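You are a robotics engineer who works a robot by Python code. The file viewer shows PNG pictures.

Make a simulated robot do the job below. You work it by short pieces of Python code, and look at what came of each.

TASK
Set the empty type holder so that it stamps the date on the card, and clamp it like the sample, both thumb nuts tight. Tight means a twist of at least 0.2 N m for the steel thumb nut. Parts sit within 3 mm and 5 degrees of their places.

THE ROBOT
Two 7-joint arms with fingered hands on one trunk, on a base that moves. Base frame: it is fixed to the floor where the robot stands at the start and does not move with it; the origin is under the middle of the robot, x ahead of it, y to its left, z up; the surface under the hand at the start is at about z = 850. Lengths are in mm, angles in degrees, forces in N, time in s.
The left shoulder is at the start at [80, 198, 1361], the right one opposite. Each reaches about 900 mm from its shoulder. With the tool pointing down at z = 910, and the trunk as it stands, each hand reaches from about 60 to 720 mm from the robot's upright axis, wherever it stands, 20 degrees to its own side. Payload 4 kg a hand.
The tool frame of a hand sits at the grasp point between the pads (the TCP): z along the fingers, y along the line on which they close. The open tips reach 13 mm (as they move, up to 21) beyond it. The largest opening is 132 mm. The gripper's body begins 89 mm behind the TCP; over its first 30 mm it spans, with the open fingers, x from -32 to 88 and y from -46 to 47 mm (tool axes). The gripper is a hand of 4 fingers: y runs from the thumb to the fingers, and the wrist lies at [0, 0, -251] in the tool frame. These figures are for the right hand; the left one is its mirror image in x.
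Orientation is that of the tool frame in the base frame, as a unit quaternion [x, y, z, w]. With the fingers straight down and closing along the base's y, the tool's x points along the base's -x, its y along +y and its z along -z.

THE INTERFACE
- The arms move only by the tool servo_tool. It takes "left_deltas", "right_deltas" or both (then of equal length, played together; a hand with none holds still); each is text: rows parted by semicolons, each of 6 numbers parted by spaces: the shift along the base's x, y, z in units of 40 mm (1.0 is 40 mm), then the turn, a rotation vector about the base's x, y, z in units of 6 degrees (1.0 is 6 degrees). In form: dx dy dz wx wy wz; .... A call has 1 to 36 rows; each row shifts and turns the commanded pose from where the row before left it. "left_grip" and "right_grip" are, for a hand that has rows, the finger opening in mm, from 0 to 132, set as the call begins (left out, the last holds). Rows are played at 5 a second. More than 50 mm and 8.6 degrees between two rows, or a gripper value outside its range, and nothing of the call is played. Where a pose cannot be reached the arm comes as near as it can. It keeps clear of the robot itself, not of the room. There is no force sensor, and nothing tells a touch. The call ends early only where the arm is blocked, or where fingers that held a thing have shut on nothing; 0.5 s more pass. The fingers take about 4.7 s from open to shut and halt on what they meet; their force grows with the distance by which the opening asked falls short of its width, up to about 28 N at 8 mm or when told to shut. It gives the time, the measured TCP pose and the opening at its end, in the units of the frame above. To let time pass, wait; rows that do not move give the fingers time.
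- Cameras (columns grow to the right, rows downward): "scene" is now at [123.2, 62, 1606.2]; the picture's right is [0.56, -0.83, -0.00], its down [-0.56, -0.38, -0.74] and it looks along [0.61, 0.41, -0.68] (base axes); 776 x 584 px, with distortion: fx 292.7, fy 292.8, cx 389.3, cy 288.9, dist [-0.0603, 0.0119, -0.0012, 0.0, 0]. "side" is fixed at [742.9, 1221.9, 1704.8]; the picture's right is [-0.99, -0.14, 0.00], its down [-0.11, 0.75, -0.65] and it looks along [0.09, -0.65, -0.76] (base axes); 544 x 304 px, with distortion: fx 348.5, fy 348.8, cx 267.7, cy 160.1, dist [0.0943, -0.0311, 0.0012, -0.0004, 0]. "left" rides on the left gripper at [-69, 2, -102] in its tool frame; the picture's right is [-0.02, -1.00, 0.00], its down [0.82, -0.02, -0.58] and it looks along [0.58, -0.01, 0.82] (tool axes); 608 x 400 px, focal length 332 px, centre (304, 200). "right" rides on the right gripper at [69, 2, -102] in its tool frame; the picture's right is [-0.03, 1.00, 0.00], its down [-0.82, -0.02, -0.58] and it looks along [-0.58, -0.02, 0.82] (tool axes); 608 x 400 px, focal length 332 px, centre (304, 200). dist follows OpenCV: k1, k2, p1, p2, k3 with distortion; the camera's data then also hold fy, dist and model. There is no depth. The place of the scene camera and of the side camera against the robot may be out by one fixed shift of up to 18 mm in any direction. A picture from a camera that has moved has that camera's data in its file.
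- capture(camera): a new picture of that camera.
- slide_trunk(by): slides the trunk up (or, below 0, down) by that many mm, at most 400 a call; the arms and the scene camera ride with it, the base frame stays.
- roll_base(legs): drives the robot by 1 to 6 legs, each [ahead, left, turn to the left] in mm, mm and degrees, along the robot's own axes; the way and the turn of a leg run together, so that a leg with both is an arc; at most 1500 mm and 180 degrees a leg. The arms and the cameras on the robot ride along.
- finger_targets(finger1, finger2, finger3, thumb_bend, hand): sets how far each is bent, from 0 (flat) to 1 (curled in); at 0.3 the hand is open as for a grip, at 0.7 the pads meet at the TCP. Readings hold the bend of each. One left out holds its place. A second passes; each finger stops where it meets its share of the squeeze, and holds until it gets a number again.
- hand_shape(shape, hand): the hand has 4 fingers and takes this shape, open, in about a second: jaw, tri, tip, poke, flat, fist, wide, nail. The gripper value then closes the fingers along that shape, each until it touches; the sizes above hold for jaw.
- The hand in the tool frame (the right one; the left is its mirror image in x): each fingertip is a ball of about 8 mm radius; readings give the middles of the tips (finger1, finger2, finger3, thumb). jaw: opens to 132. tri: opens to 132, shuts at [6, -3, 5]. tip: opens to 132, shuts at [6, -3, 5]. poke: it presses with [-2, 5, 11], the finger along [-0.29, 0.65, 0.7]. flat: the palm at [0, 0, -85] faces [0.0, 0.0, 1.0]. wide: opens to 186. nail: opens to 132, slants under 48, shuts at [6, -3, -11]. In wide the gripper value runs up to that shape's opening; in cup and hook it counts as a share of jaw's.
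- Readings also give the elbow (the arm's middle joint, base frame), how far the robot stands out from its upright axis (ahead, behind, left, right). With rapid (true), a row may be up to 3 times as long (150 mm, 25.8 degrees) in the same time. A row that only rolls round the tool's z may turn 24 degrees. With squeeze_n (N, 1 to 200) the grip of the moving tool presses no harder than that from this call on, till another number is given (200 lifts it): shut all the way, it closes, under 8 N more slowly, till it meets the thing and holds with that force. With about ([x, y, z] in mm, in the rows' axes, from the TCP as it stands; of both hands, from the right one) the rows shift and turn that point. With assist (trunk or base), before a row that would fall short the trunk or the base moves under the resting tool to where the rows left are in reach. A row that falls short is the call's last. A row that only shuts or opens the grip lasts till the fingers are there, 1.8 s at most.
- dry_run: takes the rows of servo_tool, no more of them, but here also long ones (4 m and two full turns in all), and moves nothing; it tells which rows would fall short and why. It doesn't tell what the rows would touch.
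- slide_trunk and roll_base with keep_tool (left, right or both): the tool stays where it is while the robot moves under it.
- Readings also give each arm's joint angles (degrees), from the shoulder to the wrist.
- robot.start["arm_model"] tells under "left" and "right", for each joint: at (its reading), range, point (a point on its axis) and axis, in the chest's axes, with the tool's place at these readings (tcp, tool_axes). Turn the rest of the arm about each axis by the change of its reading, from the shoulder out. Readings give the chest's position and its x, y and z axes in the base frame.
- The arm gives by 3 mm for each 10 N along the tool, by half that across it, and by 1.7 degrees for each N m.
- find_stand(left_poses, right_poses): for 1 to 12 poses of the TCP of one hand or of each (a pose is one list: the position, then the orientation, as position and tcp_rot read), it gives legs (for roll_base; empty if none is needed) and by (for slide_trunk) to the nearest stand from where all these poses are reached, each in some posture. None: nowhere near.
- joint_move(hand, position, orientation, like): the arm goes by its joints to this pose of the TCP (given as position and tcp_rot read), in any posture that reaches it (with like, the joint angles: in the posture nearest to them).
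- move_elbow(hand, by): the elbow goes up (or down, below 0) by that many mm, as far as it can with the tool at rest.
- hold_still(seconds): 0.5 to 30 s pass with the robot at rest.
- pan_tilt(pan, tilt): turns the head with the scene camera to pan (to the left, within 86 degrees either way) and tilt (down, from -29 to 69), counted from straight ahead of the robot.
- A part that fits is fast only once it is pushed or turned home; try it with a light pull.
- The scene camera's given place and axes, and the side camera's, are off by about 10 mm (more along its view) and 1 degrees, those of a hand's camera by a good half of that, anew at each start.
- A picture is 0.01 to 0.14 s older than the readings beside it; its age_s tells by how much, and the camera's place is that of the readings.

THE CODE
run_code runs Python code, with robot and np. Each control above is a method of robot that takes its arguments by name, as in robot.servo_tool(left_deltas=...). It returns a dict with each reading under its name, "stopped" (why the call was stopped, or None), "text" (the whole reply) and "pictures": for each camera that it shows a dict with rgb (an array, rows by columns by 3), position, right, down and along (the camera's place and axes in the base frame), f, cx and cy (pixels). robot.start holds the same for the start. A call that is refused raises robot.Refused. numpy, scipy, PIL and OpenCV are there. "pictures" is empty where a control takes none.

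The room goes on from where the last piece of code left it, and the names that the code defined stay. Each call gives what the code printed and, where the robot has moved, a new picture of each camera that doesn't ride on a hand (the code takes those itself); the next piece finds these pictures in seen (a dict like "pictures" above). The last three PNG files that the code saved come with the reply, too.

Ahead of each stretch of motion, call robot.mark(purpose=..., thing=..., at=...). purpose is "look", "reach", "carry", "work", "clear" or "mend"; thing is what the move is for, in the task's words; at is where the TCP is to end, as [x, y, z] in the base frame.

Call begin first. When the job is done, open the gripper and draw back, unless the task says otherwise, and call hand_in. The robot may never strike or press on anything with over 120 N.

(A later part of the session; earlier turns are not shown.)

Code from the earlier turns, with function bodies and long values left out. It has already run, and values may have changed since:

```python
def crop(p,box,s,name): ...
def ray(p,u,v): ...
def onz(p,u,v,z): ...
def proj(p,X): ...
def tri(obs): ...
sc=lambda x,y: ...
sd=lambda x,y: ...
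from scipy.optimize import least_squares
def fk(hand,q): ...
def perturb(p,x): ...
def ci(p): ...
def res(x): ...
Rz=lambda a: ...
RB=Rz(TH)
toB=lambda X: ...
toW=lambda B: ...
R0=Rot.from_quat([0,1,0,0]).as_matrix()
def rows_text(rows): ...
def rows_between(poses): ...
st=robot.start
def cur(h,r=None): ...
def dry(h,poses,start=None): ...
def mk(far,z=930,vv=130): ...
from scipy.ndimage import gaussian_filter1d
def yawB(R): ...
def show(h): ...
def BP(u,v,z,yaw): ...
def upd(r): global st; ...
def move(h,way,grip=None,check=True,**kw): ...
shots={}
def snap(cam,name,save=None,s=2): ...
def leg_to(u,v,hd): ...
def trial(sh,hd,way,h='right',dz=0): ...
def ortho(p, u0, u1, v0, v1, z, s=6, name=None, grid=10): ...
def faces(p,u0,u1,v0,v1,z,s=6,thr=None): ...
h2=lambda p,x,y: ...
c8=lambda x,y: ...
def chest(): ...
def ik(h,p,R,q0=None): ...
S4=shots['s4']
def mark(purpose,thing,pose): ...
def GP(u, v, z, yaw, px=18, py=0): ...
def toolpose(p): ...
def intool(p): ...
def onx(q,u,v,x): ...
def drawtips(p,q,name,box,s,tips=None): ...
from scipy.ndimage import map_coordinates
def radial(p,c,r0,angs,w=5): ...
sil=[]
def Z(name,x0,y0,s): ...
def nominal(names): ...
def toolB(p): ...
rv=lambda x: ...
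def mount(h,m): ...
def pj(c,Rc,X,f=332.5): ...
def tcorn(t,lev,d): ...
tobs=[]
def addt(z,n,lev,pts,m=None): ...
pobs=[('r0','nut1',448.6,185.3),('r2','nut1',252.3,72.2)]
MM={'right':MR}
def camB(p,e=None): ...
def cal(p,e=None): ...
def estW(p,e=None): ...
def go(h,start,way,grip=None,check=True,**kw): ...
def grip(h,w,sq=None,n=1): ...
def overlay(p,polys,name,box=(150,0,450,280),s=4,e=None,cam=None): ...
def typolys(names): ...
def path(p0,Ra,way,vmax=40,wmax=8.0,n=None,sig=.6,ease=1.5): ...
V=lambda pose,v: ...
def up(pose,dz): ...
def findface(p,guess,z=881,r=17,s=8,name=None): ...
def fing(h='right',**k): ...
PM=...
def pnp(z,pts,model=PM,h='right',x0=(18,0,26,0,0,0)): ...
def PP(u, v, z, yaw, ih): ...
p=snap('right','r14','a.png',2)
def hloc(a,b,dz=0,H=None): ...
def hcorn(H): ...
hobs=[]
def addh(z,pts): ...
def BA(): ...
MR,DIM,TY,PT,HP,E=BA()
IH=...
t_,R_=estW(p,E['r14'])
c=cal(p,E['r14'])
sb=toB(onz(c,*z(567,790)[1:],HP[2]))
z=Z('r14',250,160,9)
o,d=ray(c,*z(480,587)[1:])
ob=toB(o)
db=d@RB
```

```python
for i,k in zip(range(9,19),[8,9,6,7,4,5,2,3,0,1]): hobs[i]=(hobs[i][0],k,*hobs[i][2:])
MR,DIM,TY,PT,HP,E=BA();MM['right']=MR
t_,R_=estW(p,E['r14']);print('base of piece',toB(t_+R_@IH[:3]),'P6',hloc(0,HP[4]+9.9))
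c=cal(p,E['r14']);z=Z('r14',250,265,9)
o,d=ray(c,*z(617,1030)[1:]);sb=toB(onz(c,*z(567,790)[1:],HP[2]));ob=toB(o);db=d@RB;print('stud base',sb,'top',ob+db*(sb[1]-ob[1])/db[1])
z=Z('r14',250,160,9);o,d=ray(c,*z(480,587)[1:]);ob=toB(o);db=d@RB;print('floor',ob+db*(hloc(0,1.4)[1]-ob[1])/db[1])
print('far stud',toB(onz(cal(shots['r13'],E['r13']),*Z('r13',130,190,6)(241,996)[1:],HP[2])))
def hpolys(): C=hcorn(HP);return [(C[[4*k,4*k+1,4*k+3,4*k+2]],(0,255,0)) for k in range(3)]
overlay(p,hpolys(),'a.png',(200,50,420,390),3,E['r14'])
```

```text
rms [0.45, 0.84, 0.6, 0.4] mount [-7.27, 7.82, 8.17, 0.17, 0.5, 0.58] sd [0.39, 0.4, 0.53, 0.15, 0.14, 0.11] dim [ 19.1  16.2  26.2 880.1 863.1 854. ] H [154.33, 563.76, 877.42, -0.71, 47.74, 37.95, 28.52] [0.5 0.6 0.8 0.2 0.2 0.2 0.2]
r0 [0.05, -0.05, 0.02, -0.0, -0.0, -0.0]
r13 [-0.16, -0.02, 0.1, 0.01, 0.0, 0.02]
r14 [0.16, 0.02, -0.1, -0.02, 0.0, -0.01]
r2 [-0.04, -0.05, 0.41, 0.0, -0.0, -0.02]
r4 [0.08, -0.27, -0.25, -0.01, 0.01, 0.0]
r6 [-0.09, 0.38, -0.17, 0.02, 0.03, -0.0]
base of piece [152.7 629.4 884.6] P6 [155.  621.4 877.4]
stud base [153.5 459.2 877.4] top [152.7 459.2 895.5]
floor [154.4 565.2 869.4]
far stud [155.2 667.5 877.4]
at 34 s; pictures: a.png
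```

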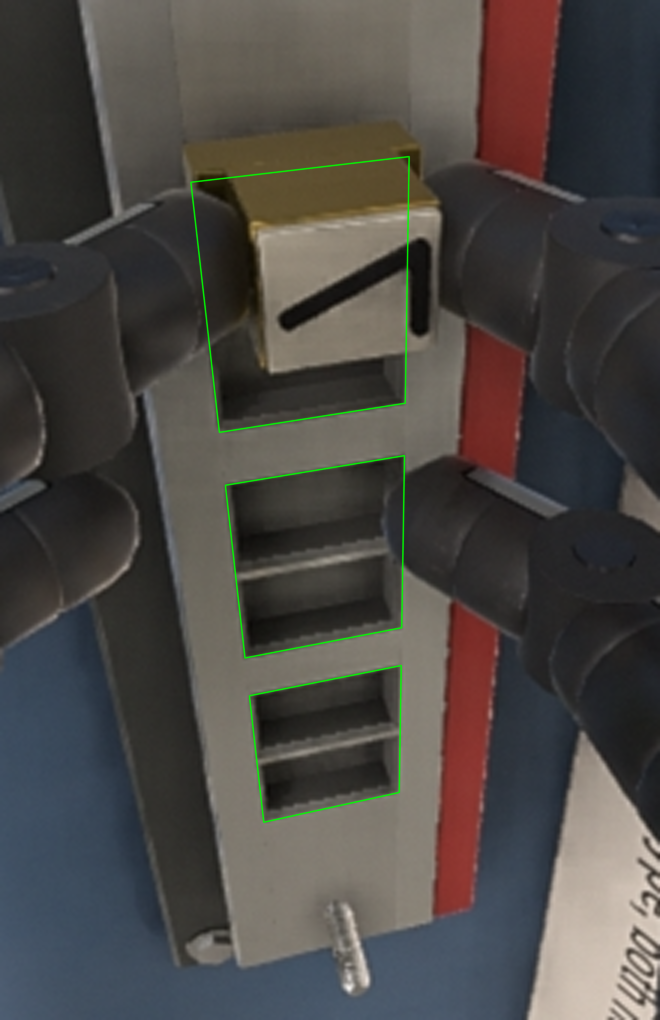

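```python
def pocket(i): # 1..6 from the right
    return hloc(0,((i-1)//2-1)*HP[4]+(-9.73 if i%2 else 9.73))
def hsegs():
    S_=[]
    for k in(-1,0,1):
        for e in(-1,1):
            for a in(-8,0,8): S_.append((np.array([a,k*HP[4]+e*HP[5]/2]),np.array([0,e])))
        for s in(-1,1):
            for b in(-13.5,-6,6,13.5): S_.append((np.array([s*HP[6]/2,k*HP[4]+b]),np.array([s,0])))
    return S_
def hfit(p,name=None,box=(200,50,420,390),s=3,skip=None,extra=[]):
    rgb=p['rgb'].astype(float);g=rgb[...,2];e=np.zeros(6);t_,R_=toolB(p)
    for rng in(3.5,1.6,1.2):
        cam=camB(p,e);obs=[]
        for c,n in hsegs():
            X=hloc(*c);px0=pj(*cam,X)[0]
            if not(5<px0[0]<600 and 5<px0[1]<394) or (skip and skip(px0)): continue
            ds=np.arange(rng+1,-rng-1,-.1);tg=np.array([-n[1],n[0]]);G=c+ds[:,None,None]*n+np.linspace(-3,3,9)[None,:,None]*tg
            XX=HP[:3]+np.c_[G.reshape(-1,2),np.zeros(G.size//2)]@Rz(HP[3]).T;px=pj(*cam,XX)
            pr=map_coordinates(g,[px[:,1],px[:,0]],order=1).reshape(len(ds),9);m=gaussian_filter1d(pr.mean(1),2);d=-np.gradient(m);d[:10]=0;d[-10:]=0
            if d.max()<1.0: continue
            pk=[i for i in range(11,len(d)-11) if d[i]>=d[i-1] and d[i]>d[i+1] and d[i]>.5*d.max()]
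            if not pk: continue
            i=pk[0]
            if pr[max(i-9,0)].std()>5: continue
            obs.append((c,n,pj(*cam,hloc(*(c+ds[i]*n)))[0],m[max(i-9,0)]))
        lv=np.percentile([o[3] for o in obs],70);obs=[o for o in obs if .72*lv<o[3]<1.3*lv]
        def f(e):
            cc,Rc=camB(p,e);r=list(e[:3]/.9)+list(e[3:]/.06)
            for c,n,px,_ in obs:
                d=Rc@np.array([*((px-[303.5,199.5])/332.5),1]);X=cc+d*(HP[2]-cc[2])/d[2];r.append((((X-HP[:3])@Rz(HP[3]))[:2]-c)@n/.2)
            return np.array(r)
        so=least_squares(f,e,loss='soft_l1' if rng>3 else 'cauchy',f_scale=1.5);e=so.x
    print('holder fit',np.round(e,2).tolist(),'inliers',int((abs(so.fun[6:])<2).sum()),'of',len(obs))
    if name: overlay(p,hpolys()+[x(e) for x in extra],name,box,s,e)
    return e
def foot(p,ih):
    def f(e):
        t_,R_=estW(p,e);X=toB(t_+(np.array([(8,-13,0),(8,13,0),(-8,13,0),(-8,-13,0)])@rv(ih[3:]).T+ih[:3])@R_.T);return X,(255,0,0)
    return f
def where(p,e,ih,i):
    t_,R_=estW(p,e);d=toB(t_+R_@ih[:3])-pocket(i);Rp=R_@rv(ih[3:]);print('foot minus pocket',np.round(d,2).tolist(),'yaw %.1f'%yawB(Rp),'axis',np.round(RB.T@Rp[:,2],3).tolist())
e=hfit(p);where(p,e,IH,6)
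k=pocket(6);yw=270+HP[3]
go('right',estW(p,E['r14']),[PP(k[0],k[1],881.5,yw,IH)],vmax=3)
p=snap('right','r15');e=hfit(p,'a.png',extra=[foot(p,IH)]);where(p,e,IH,6)
```

```text
holder fit [0.22, 0.27, 0.16, -0.0, -0.0, -0.02] inliers 26 of 30
foot minus pocket [-2.29, 8.39, 7.41] yaw -90.8 axis [-0.007, -0.006, -1.0]
rows 5 right B [143.6 603.  903.3] yaw -91.1 z-axis [0.229, -0.005, -0.974] w 15.5 q [-74.7, 0.6, 65.1, 29.4, 130.7, 111.9, -141.2] t 35.3 stop None
holder fit [0.7, 0.84, -0.28, 0.02, -0.0, -0.02] inliers 25 of 29
foot minus pocket [0.23, 1.08, 3.78] yaw -90.8 axis [0.0, 0.001, -1.0]
at 35 s; pictures: scene, side, a.png
```

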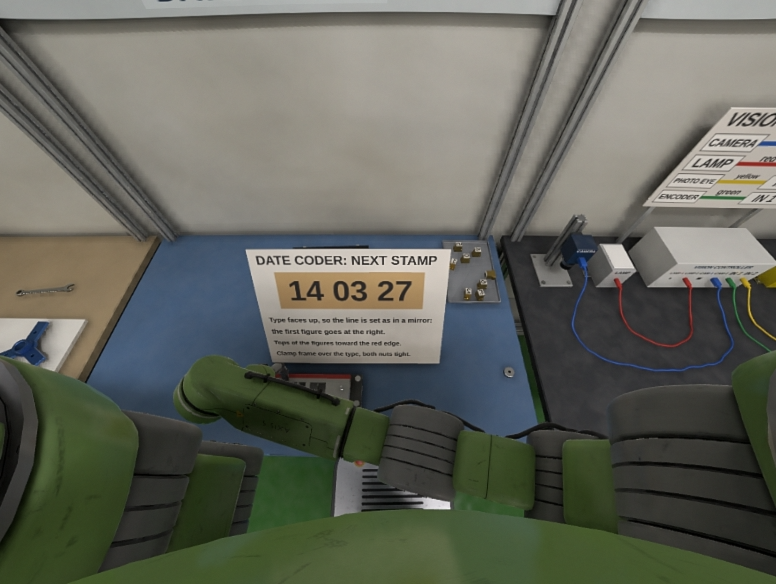

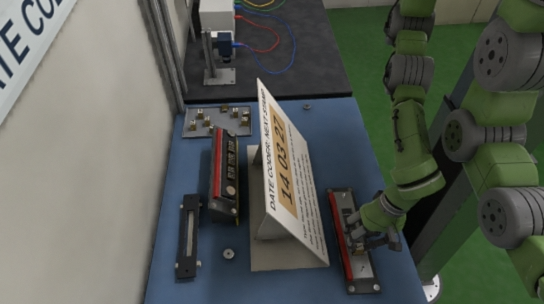

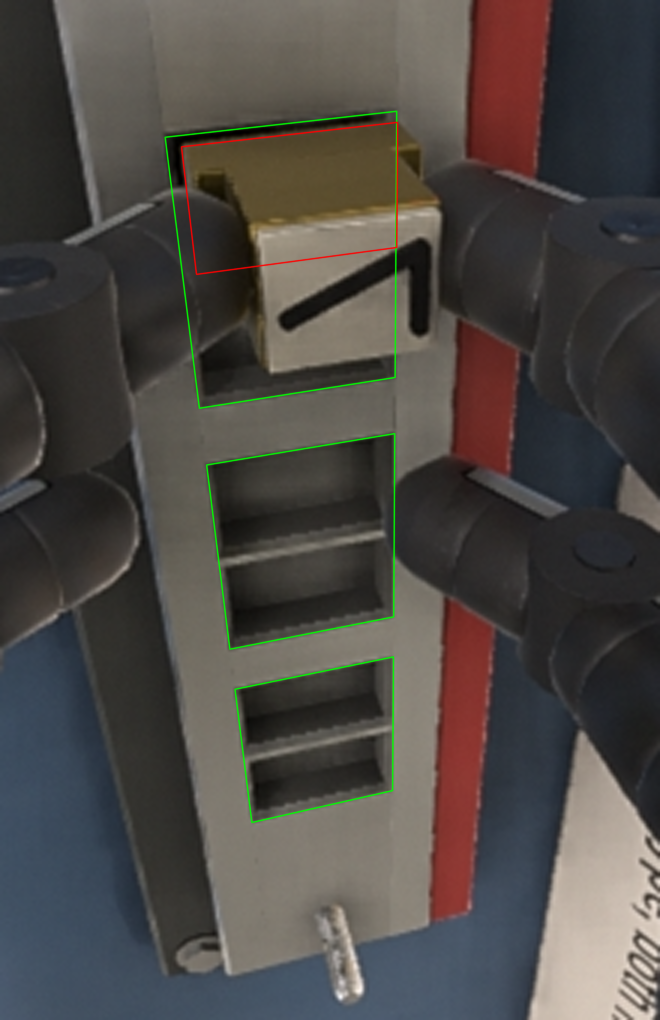

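```python
go('right',estW(p,e),[V(PP(k[0],k[1],880,yw,IH),1.2),V(PP(k[0],k[1],871,yw,IH),2)],sig=.3,ease=1)
p=snap('right','r16');e=hfit(p,'a.png',extra=[foot(p,IH)]);where(p,e,IH,6);crop(p,(220,50,380,200),6,'b.png');print(st['right_fingertips'])
```

```text
rows 7 right B [142.1 602.4 893.9] yaw -91.1 z-axis [0.229, -0.005, -0.974] w 15.5 q [-74.7, 0.5, 63.9, 29.7, 131.4, 110.5, -140.2] t 37.2 stop None
holder fit [-0.01, 0.94, -1.05, 0.0, -0.0, -0.01] inliers 22 of 24
foot minus pocket [-0.28, -0.28, -5.83] yaw -90.8 axis [0.001, 0.0, -1.0]
[[17.6, 24.7, 9.1], [-17.8, 24.0, 5.3], [-17.0, -24.1, 5.3], [17.7, -4.8, 4.0]]
at 37 s; pictures: scene, side, a.png, b.png
```

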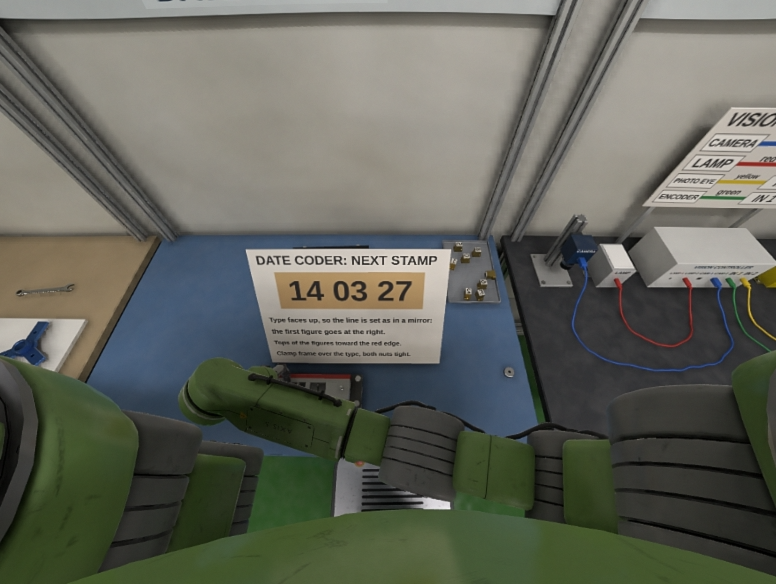

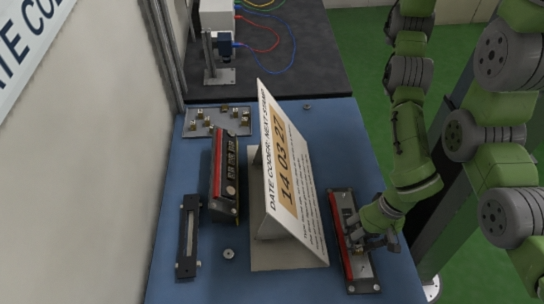

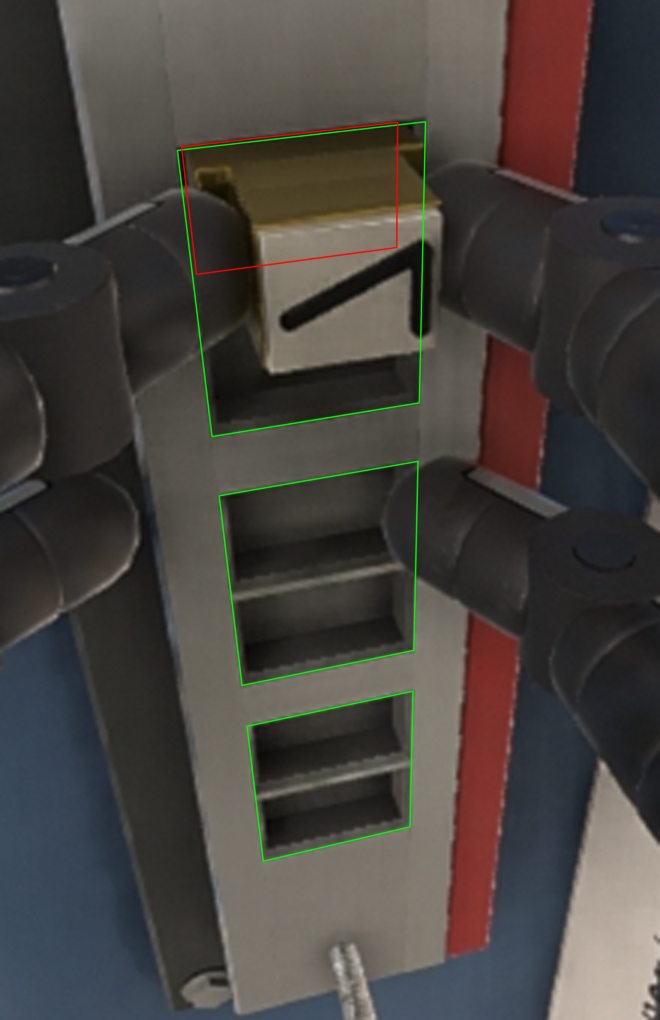

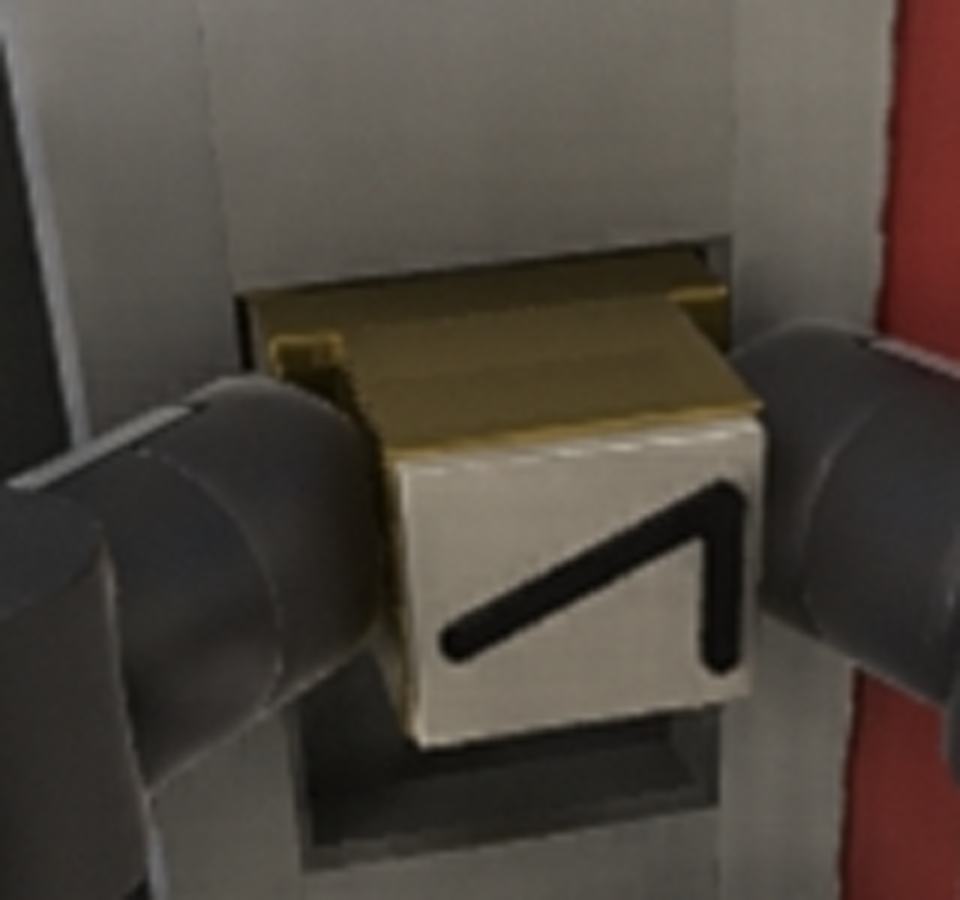

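```python
s0=estW(p,e);mark('clear','type 7',up(s0,30))
fing(finger1=.55,thumb_bend=.665)
p=snap('right','r17');e=hfit(p);crop(p,(220,50,380,200),6,'b.png')
```

```text
w 32.6 [0.53, 0.61, 0.61, 0.68] [[18.9, 35.7, 6.8], [-17.8, 24.0, 5.3], [-17.0, -24.1, 5.3], [17.5, -12.5, 5.3]] t 38.5 None
holder fit [0.54, -0.09, -0.34, 0.0, -0.0, 0.02] inliers 23 of 26
at 38 s; pictures: scene, side, b.png
```

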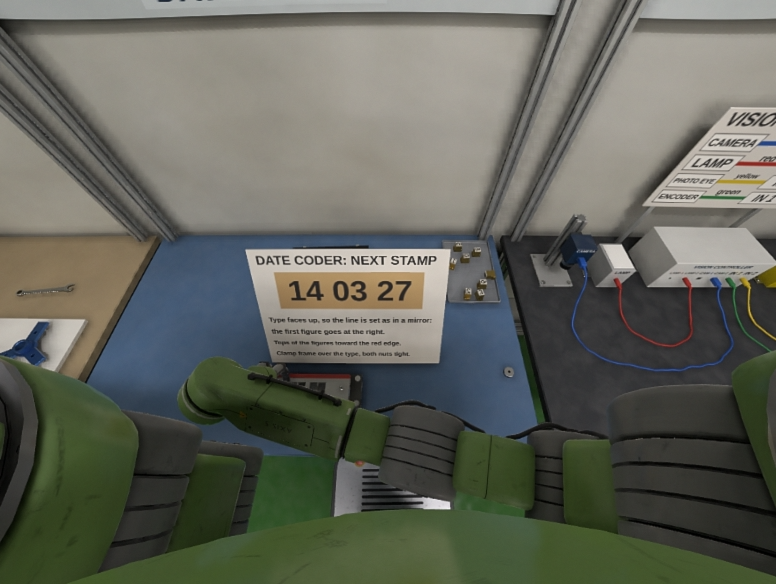

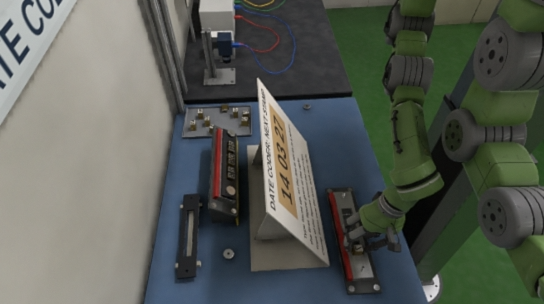

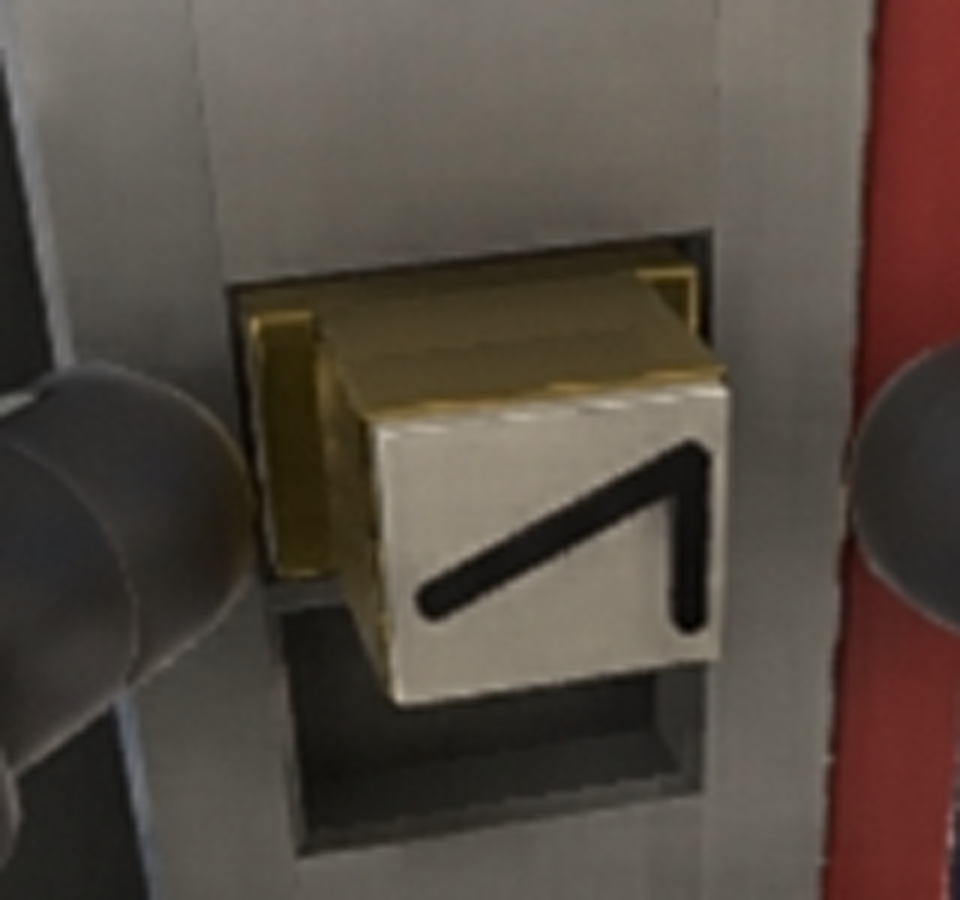

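```python
a=pnp(Z('r17',220,50,6),dict(tl=(360,413),tr=(724,371),wl=(396,707),wr=(720,659),fl=(250,318),fr=(697,266),sl=(315,313),sr=(638,272)))
t_,R_=estW(p,e);print('7 foot',toB(t_+R_@a[:3])-pocket(6))
# head camera against known points
kn=[]
for (u,v),X in [((175.3,632),hloc(14.26,66.7)),((146.8,631.7),hloc(-14.26,66.7)),((175.3,495.5),hloc(14.26,-66.7)),((146.8,495.3),hloc(-14.26,-66.7))]:
    kn.append((proj(S4,toW([u,v,872]))[0],toW(X)))
crop(S4,(425,230,535,390),7,'a.png');crop(seen['scene'],(425,230,535,390),7,'b.png');crop(S4,(235,235,385,375),7,'c.png');shots['s17']=seen['scene']
print(S4['position'],seen['scene']['position'])
c=cal(shots['r9']);print('card foot corner',toB(onz(c,525,103,851)))
```

```text
in hand [17.9  4.9 28.1 12.6  0.3 -0.3] rms 0.30 sd [0.2 0.1 0.4 0.4 0.4 0.3]
7 foot [-0.2  0.3 -7.7]
[ 493.9  491.5 1583.7] [ 492.3  492.1 1579.9]
card foot corner [412.3 220.9 851. ]
at 38 s; pictures: a.png, b.png, c.png
```

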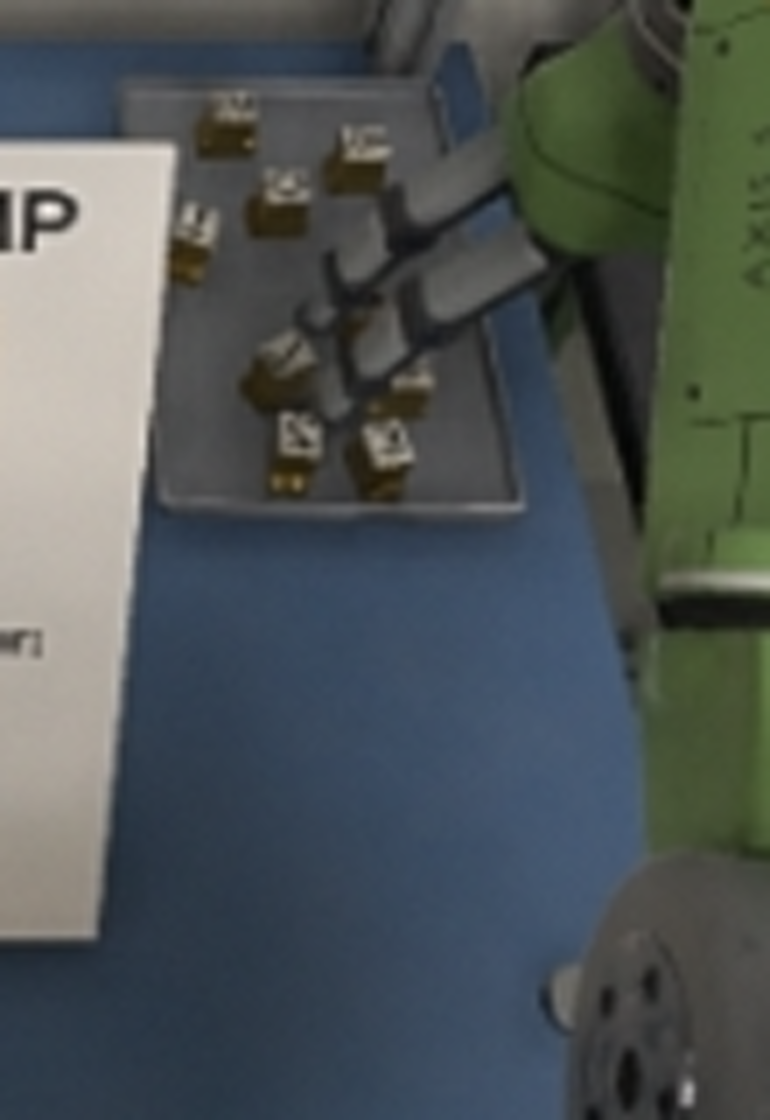

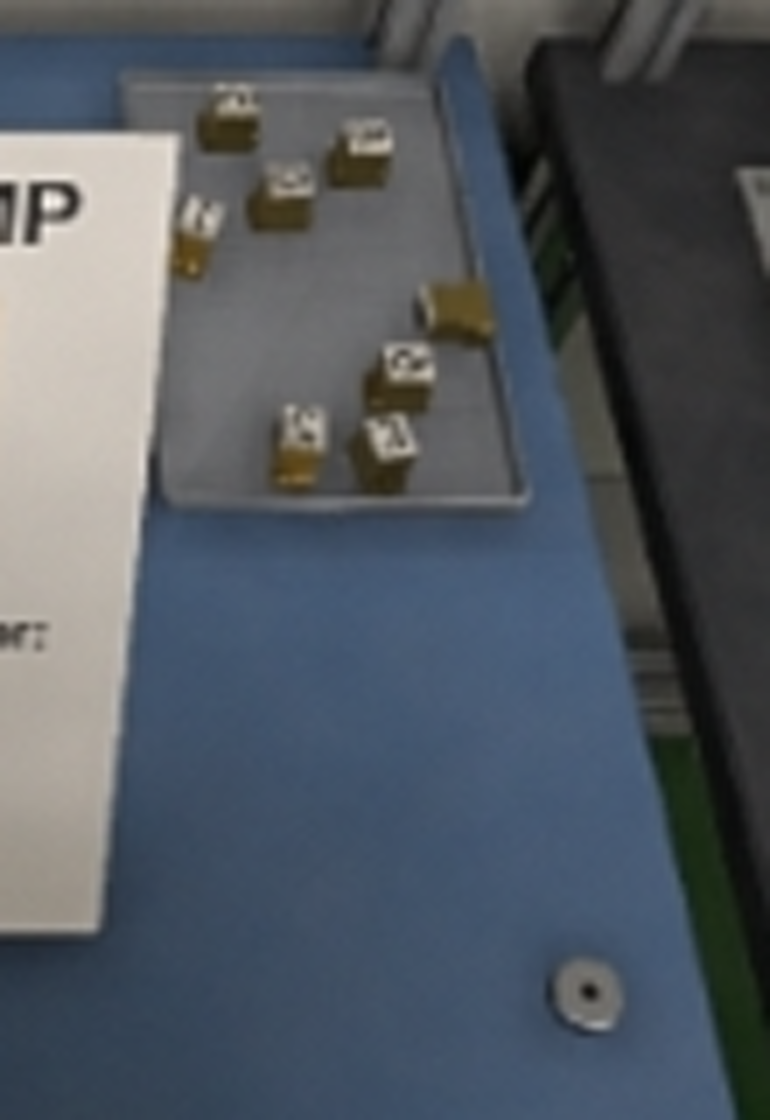

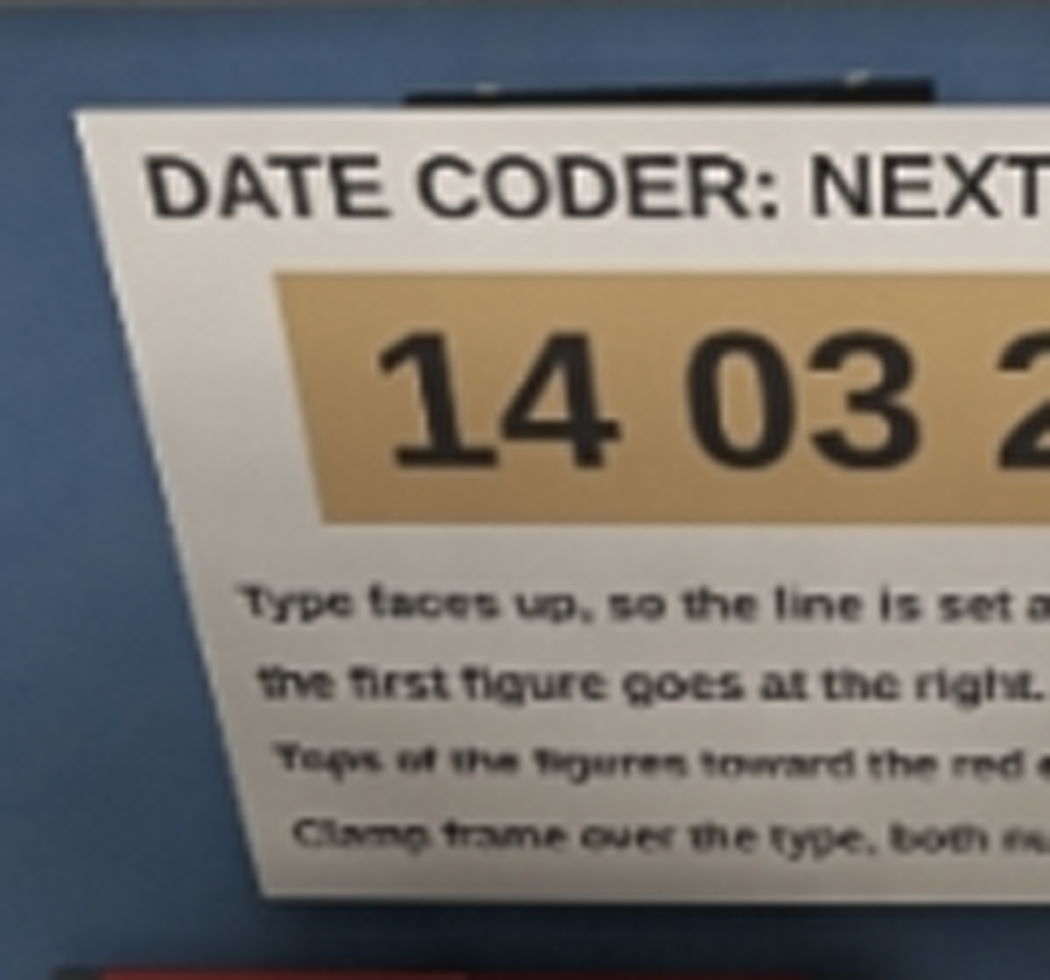

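```python
s0=estW(p,e);t=TY['2'];yw=t[2]+90;mark('reach','type 2',GP(t[0],t[1],880,yw))
way=[V(up(s0,12),5),V(up(s0,42),14),BP(158,440,935,205),BP(160,260,930,148),BP(180,185,930,128),BP(235,135,930,112),BP(340,130,928,90),V(GP(t[0],t[1],915,yw),24),V(GP(t[0],t[1],900,yw),6)]
go('right',s0,way,vmax=34,wmax=8.4,grip=32,squeeze_n=10)
p=snap('right','r18');overlay(p,typolys('2391058'),'a.png',(0,0,608,400),1.5);t=findface(p,TY['2']);print(st['right_shape'],st['right_fingertips'])
```

```text
rows 35 right B [417.1 142.6 897.4] yaw 82.0 z-axis [0.002, -0.003, -1.0] w 31.3 q [0.4, -1.0, 51.2, 53.2, 133.1, 129.8, -38.8] t 46.2 stop None
face [415.6 125.7  -8.6] size 18.1 x 15.2
tip [[18.5, 24.3, 4.7], [-17.8, 24.0, 5.3], [-17.0, -24.1, 5.3], [18.9, -24.1, 4.3]]
at 46 s; pictures: scene, side, a.png
```

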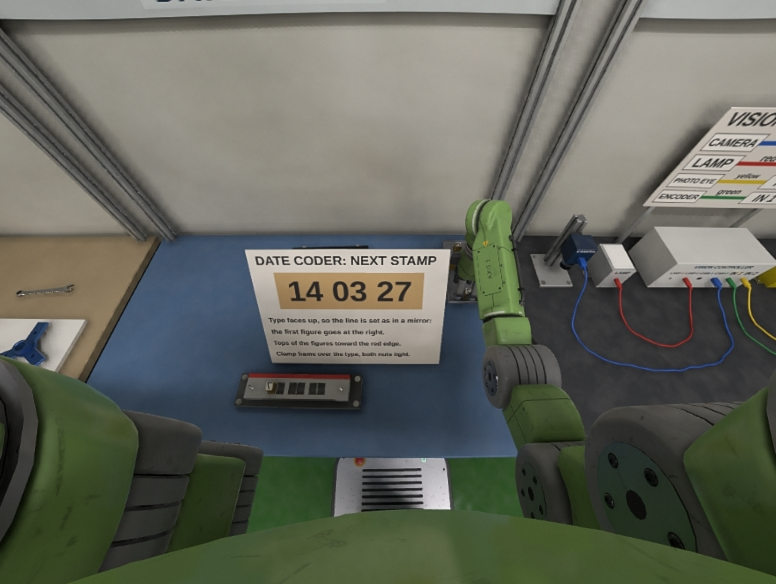

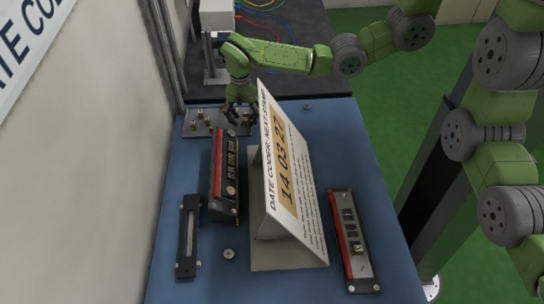

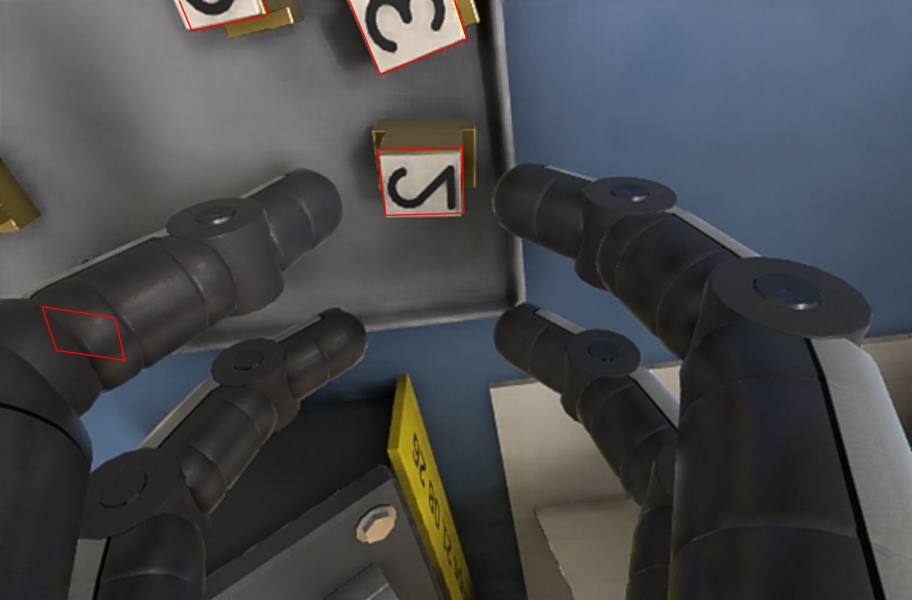

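```python
yw=t[2]+90;g=GP(t[0],t[1],879.5,yw);print(toolB(p)[0],toB(g[0]))
go('right',estW(p),[V(up(g,13),3.5),V(g,3.5)])
grip('right',12,10)
p=snap('right','r19');crop(p,(200,50,380,260),5,'a.png');print(toolB(p)[0])
```

```text
[418.3 143.4 897.9] [418.3 143.5 879.5]
rows 7 right B [418.  143.  878.7] yaw 81.1 z-axis [-0.001, 0.004, -1.0] w 31.3 q [0.6, -0.2, 48.0, 53.5, 135.8, 126.4, -36.0] t 47.9 stop None
w 15.7 [[17.9, 15.1, 4.9], [-18.2, 6.1, 1.5], [-18.4, -6.1, 0.2], [19.7, -15.2, 3.9]] t 49.3 None
[418.7 142.8 878.3]
at 49 s; pictures: scene, side, a.png
```

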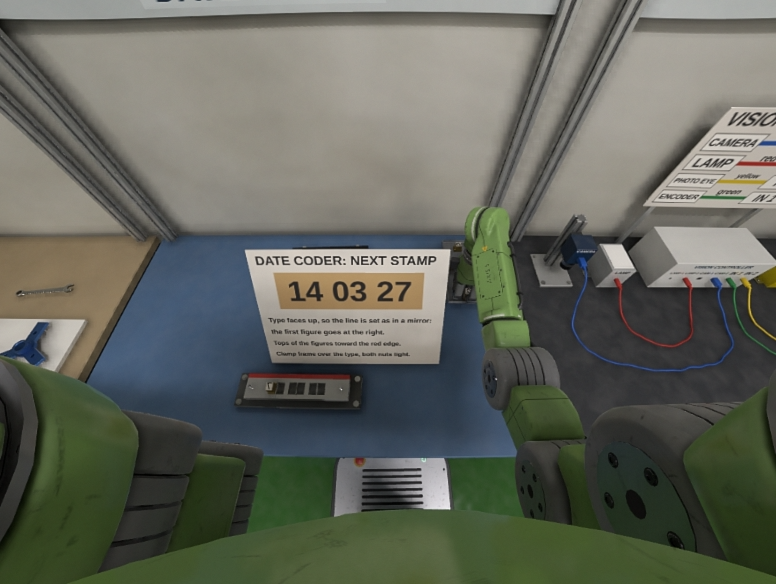

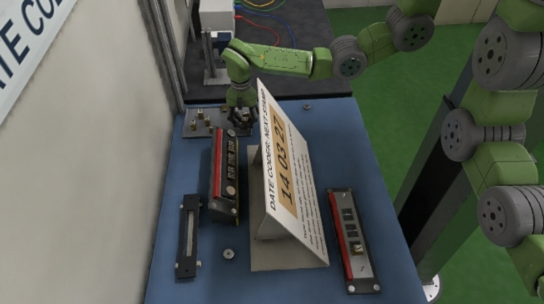

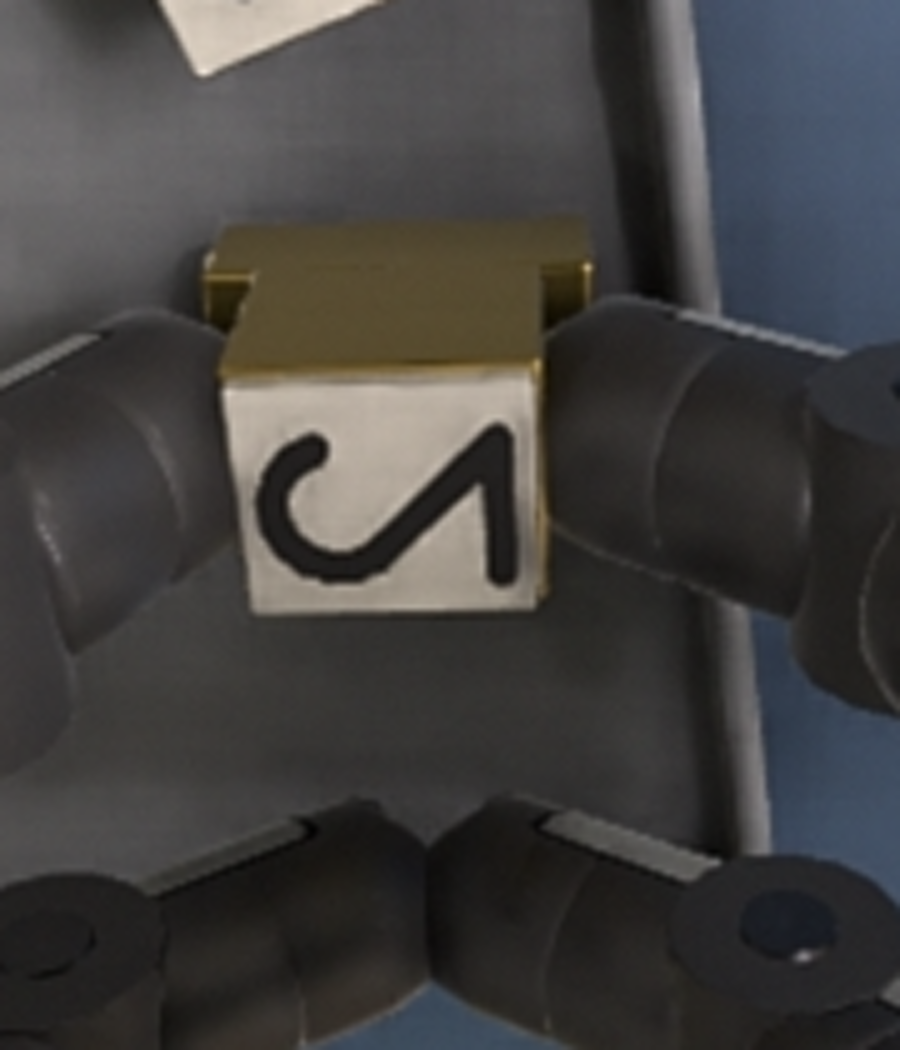

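```python
IH=pnp(Z('r19',200,50,5),dict(tl=(217,374),tr=(543,366),wl=(251,614),wr=(539,608),fl=(201,274),fr=(594,263),bl=(222,228),br=(587,217),sl=(256,273),sr=(541,266)))
def wire(p,ih,name,box=(220,60,360,200),s=6,PMk=None):
    c=mount('right',MM['right']);T=lambda ks:np.array([(PMk or PM)[k] for k in ks],float)@rv(ih[3:]).T+ih[:3]
    overlay(p,[(T(['bl','br','fr','sr','tr','wr','wl','tl','sl','fl']),(255,0,0))],name,box,s,cam=c)
k=pocket(5);yw=90+HP[3];s0=estW(p);mark('carry','type 2',PP(k[0],k[1],871,yw,IH))
way=[V(up(s0,10),4),V(up(s0,46),10),BP(330,130,930,83),BP(235,135,930,85),BP(180,185,930,86),BP(160,260,932,87),BP(156,520,945,89),V(PP(k[0],k[1]-3,915,yw,IH),24),V(PP(k[0],k[1]-3,898,yw,IH),6),V(PP(k[0],k[1]-1,884,yw,IH),3.5)]
go('right',s0,way,vmax=36)
p=snap('right','r20');e=hfit(p,'a.png',(200,0,420,330),extra=[foot(p,IH)]);where(p,e,IH,5);wire(p,IH,'b.png');print(st['right_fingertips'])
```

```text
in hand [17.9  0.2 24.3  0.   1.3  0.6] rms 0.27 sd [0.1 0.1 0.3 0.3 0.3 0.2]
rows 36 right B [154.8 617.4 908.6] yaw 89.8 z-axis [-0.003, 0.02, -1.0] w 15.2 q [-67.4, 17.0, 32.8, 54.1, 134.4, 128.7, 21.9] t 56.7 stop None
holder fit [0.07, 0.92, -0.15, 0.0, 0.0, -0.0] inliers 7 of 7
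foot minus pocket [-0.28, -0.19, 6.02] yaw 89.2 axis [-0.002, -0.001, -1.0]
[[17.9, 15.1, 4.9], [-18.2, 6.1, 1.5], [-18.4, -6.1, 0.2], [18.5, -14.8, 4.5]]
at 57 s; pictures: scene, side, a.png, b.png
```

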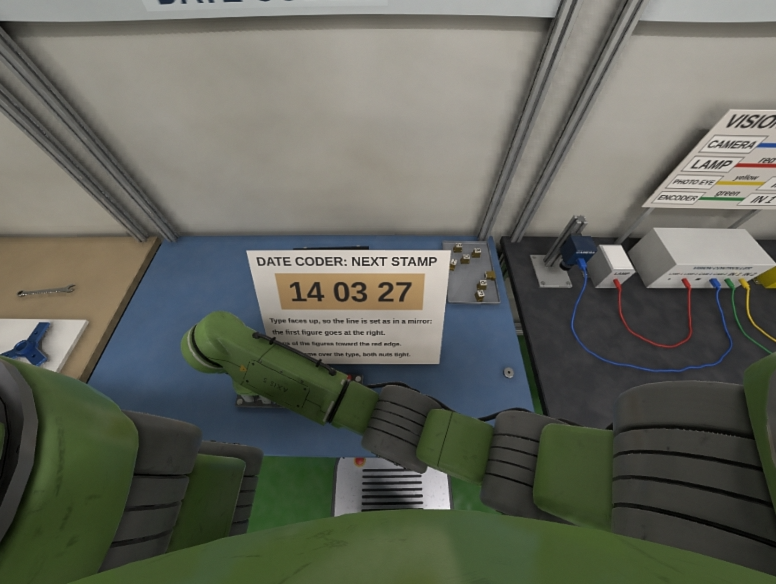

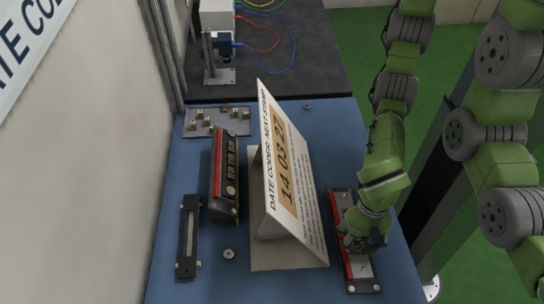

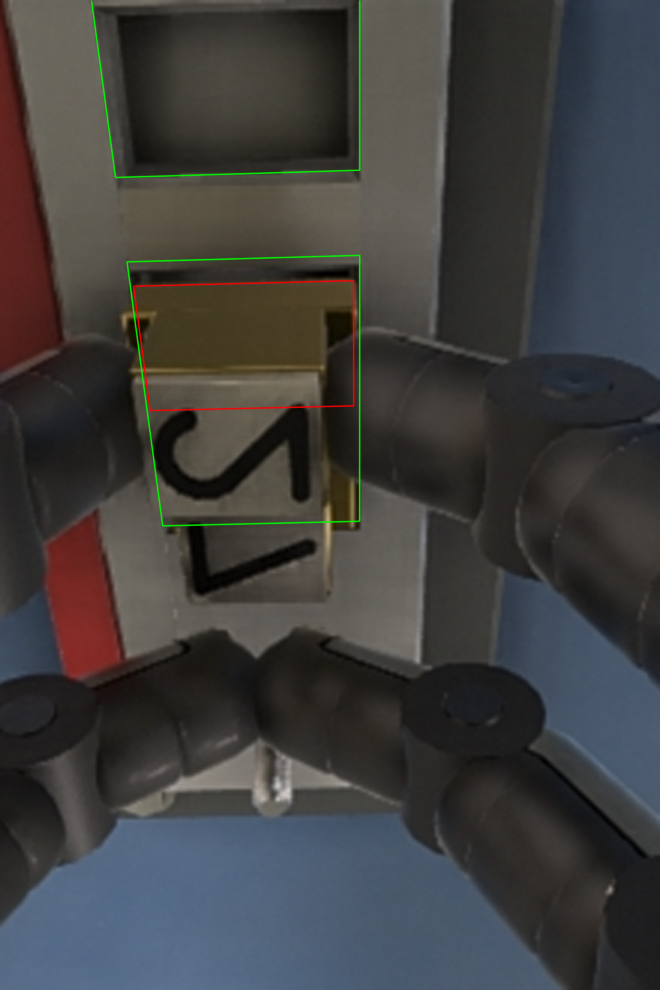

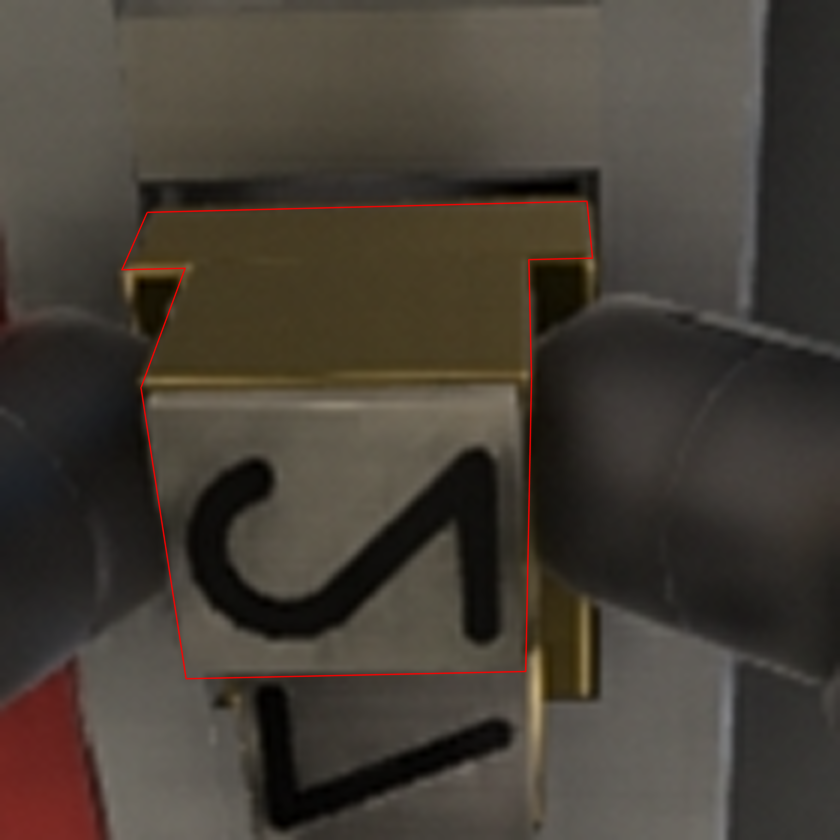

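```python
def hman(p,pts):
    C=hcorn(HP);px=np.array([q[1:] for q in pts]);pr=pj(*camB(p),C);X=C[[np.argmin(np.linalg.norm(pr-a,axis=1)) for a in px]]
    s=least_squares(lambda e:np.concatenate([e[:3]/.8,e[3:]/.06,((pj(*camB(p,e),X)-px)/.5).ravel()]),np.zeros(6));print('corner fit',np.round(s.x,2).tolist(),'rms px %.2f'%(.5*np.sqrt(np.mean(s.fun[6:]**2))));return s.x
za=Z('r20',200,0,3);zb=Z('r20',220,60,6)
e=hman(p,[za(117,185),za(360,180),zb(134,181),zb(600,171),zb(600,698),zb(211,706)]);where(p,e,IH,5)
go('right',estW(p,e),[V(PP(k[0],k[1],880.5,yw,IH),1.5),V(PP(k[0],k[1],871,yw,IH),2)],sig=.3,ease=1)
p=snap('right','r21');e=np.zeros(6);where(p,e,IH,5);wire(p,IH,'b.png',(220,40,360,240),5);print(st['right_fingertips'])
```

```text
corner fit [0.15, -0.1, -0.51, -0.0, -0.0, 0.0] rms px 0.31
foot minus pocket [-0.2, -1.2, 5.67] yaw 89.2 axis [-0.002, -0.001, -1.0]
rows 8 right B [154.6 619.3 897.8] yaw 89.8 z-axis [-0.003, 0.02, -1.0] w 15.1 q [-67.5, 17.8, 30.7, 53.7, 136.1, 126.1, 23.6] t 58.5 stop None
foot minus pocket [-0.56, 0.84, -4.04] yaw 89.2 axis [-0.002, -0.002, -1.0]
[[17.9, 15.1, 4.9], [-18.2, 6.1, 1.5], [-18.4, -6.1, 0.2], [18.5, -14.8, 4.5]]
at 59 s; pictures: scene, side, b.png
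```

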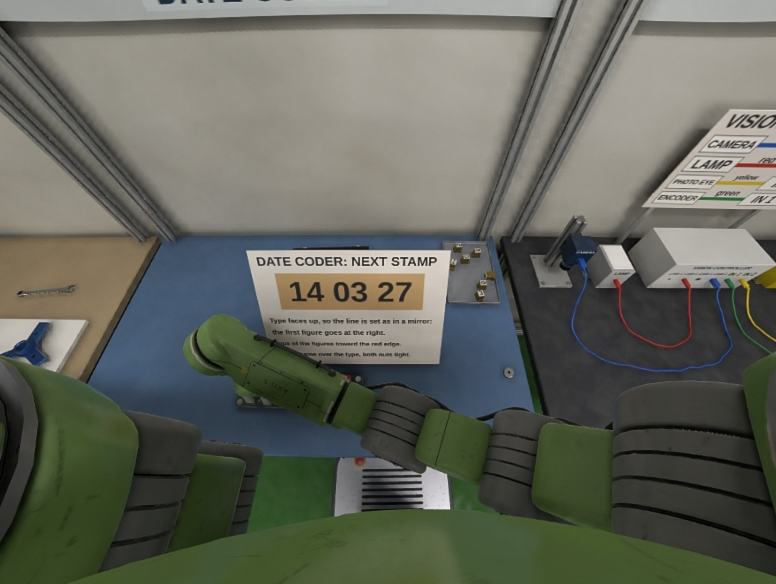

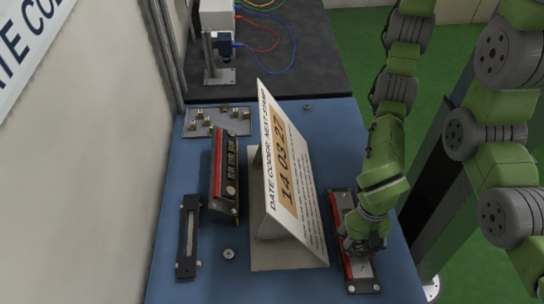

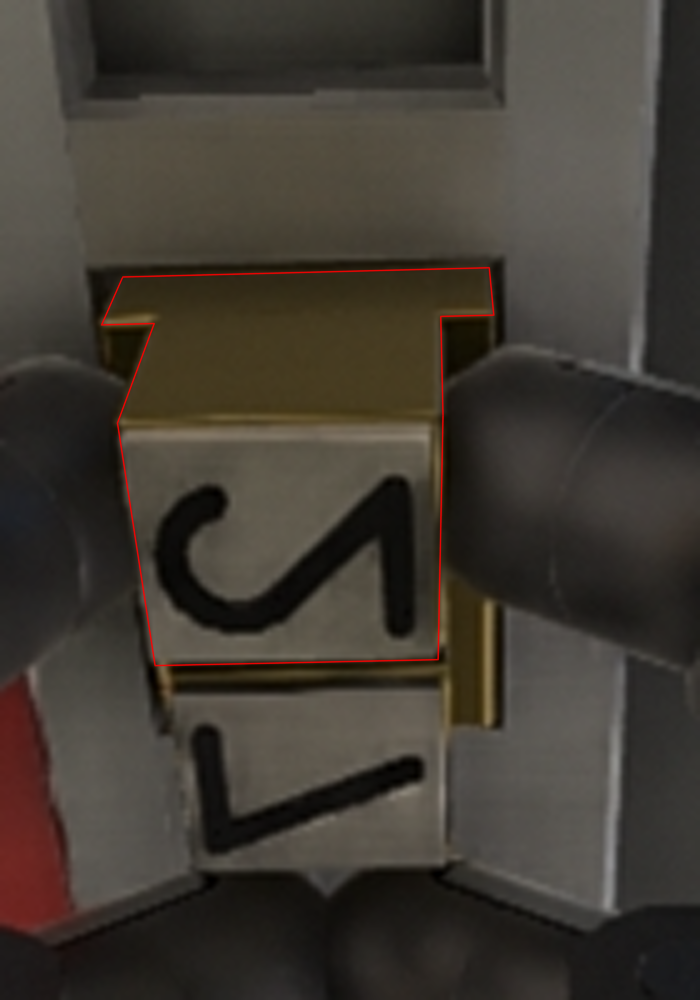

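```python
zb=Z('r21',220,40,5);e=hman(p,[zb(66,118),zb(505,108),zb(86,267),zb(505,256),zb(502,728),zb(157,735)]);where(p,e,IH,5)
s0=estW(p,e);mark('clear','type 2',up(s0,30))
grip('right',32)
p=snap('right','r22');wire(p,IH,'b.png',(220,40,360,240),5)
```

```text
corner fit [0.3, -0.08, -0.35, -0.01, -0.0, 0.0] rms px 0.36
foot minus pocket [-0.25, 0.76, -4.38] yaw 89.2 axis [-0.002, -0.002, -1.0]
w 30.9 [[18.1, 23.8, 5.6], [-18.5, 22.4, 4.7], [-17.9, -23.5, 5.1], [18.6, -22.8, 4.9]] t 60.0 None
at 60 s; pictures: scene, side, b.png
```

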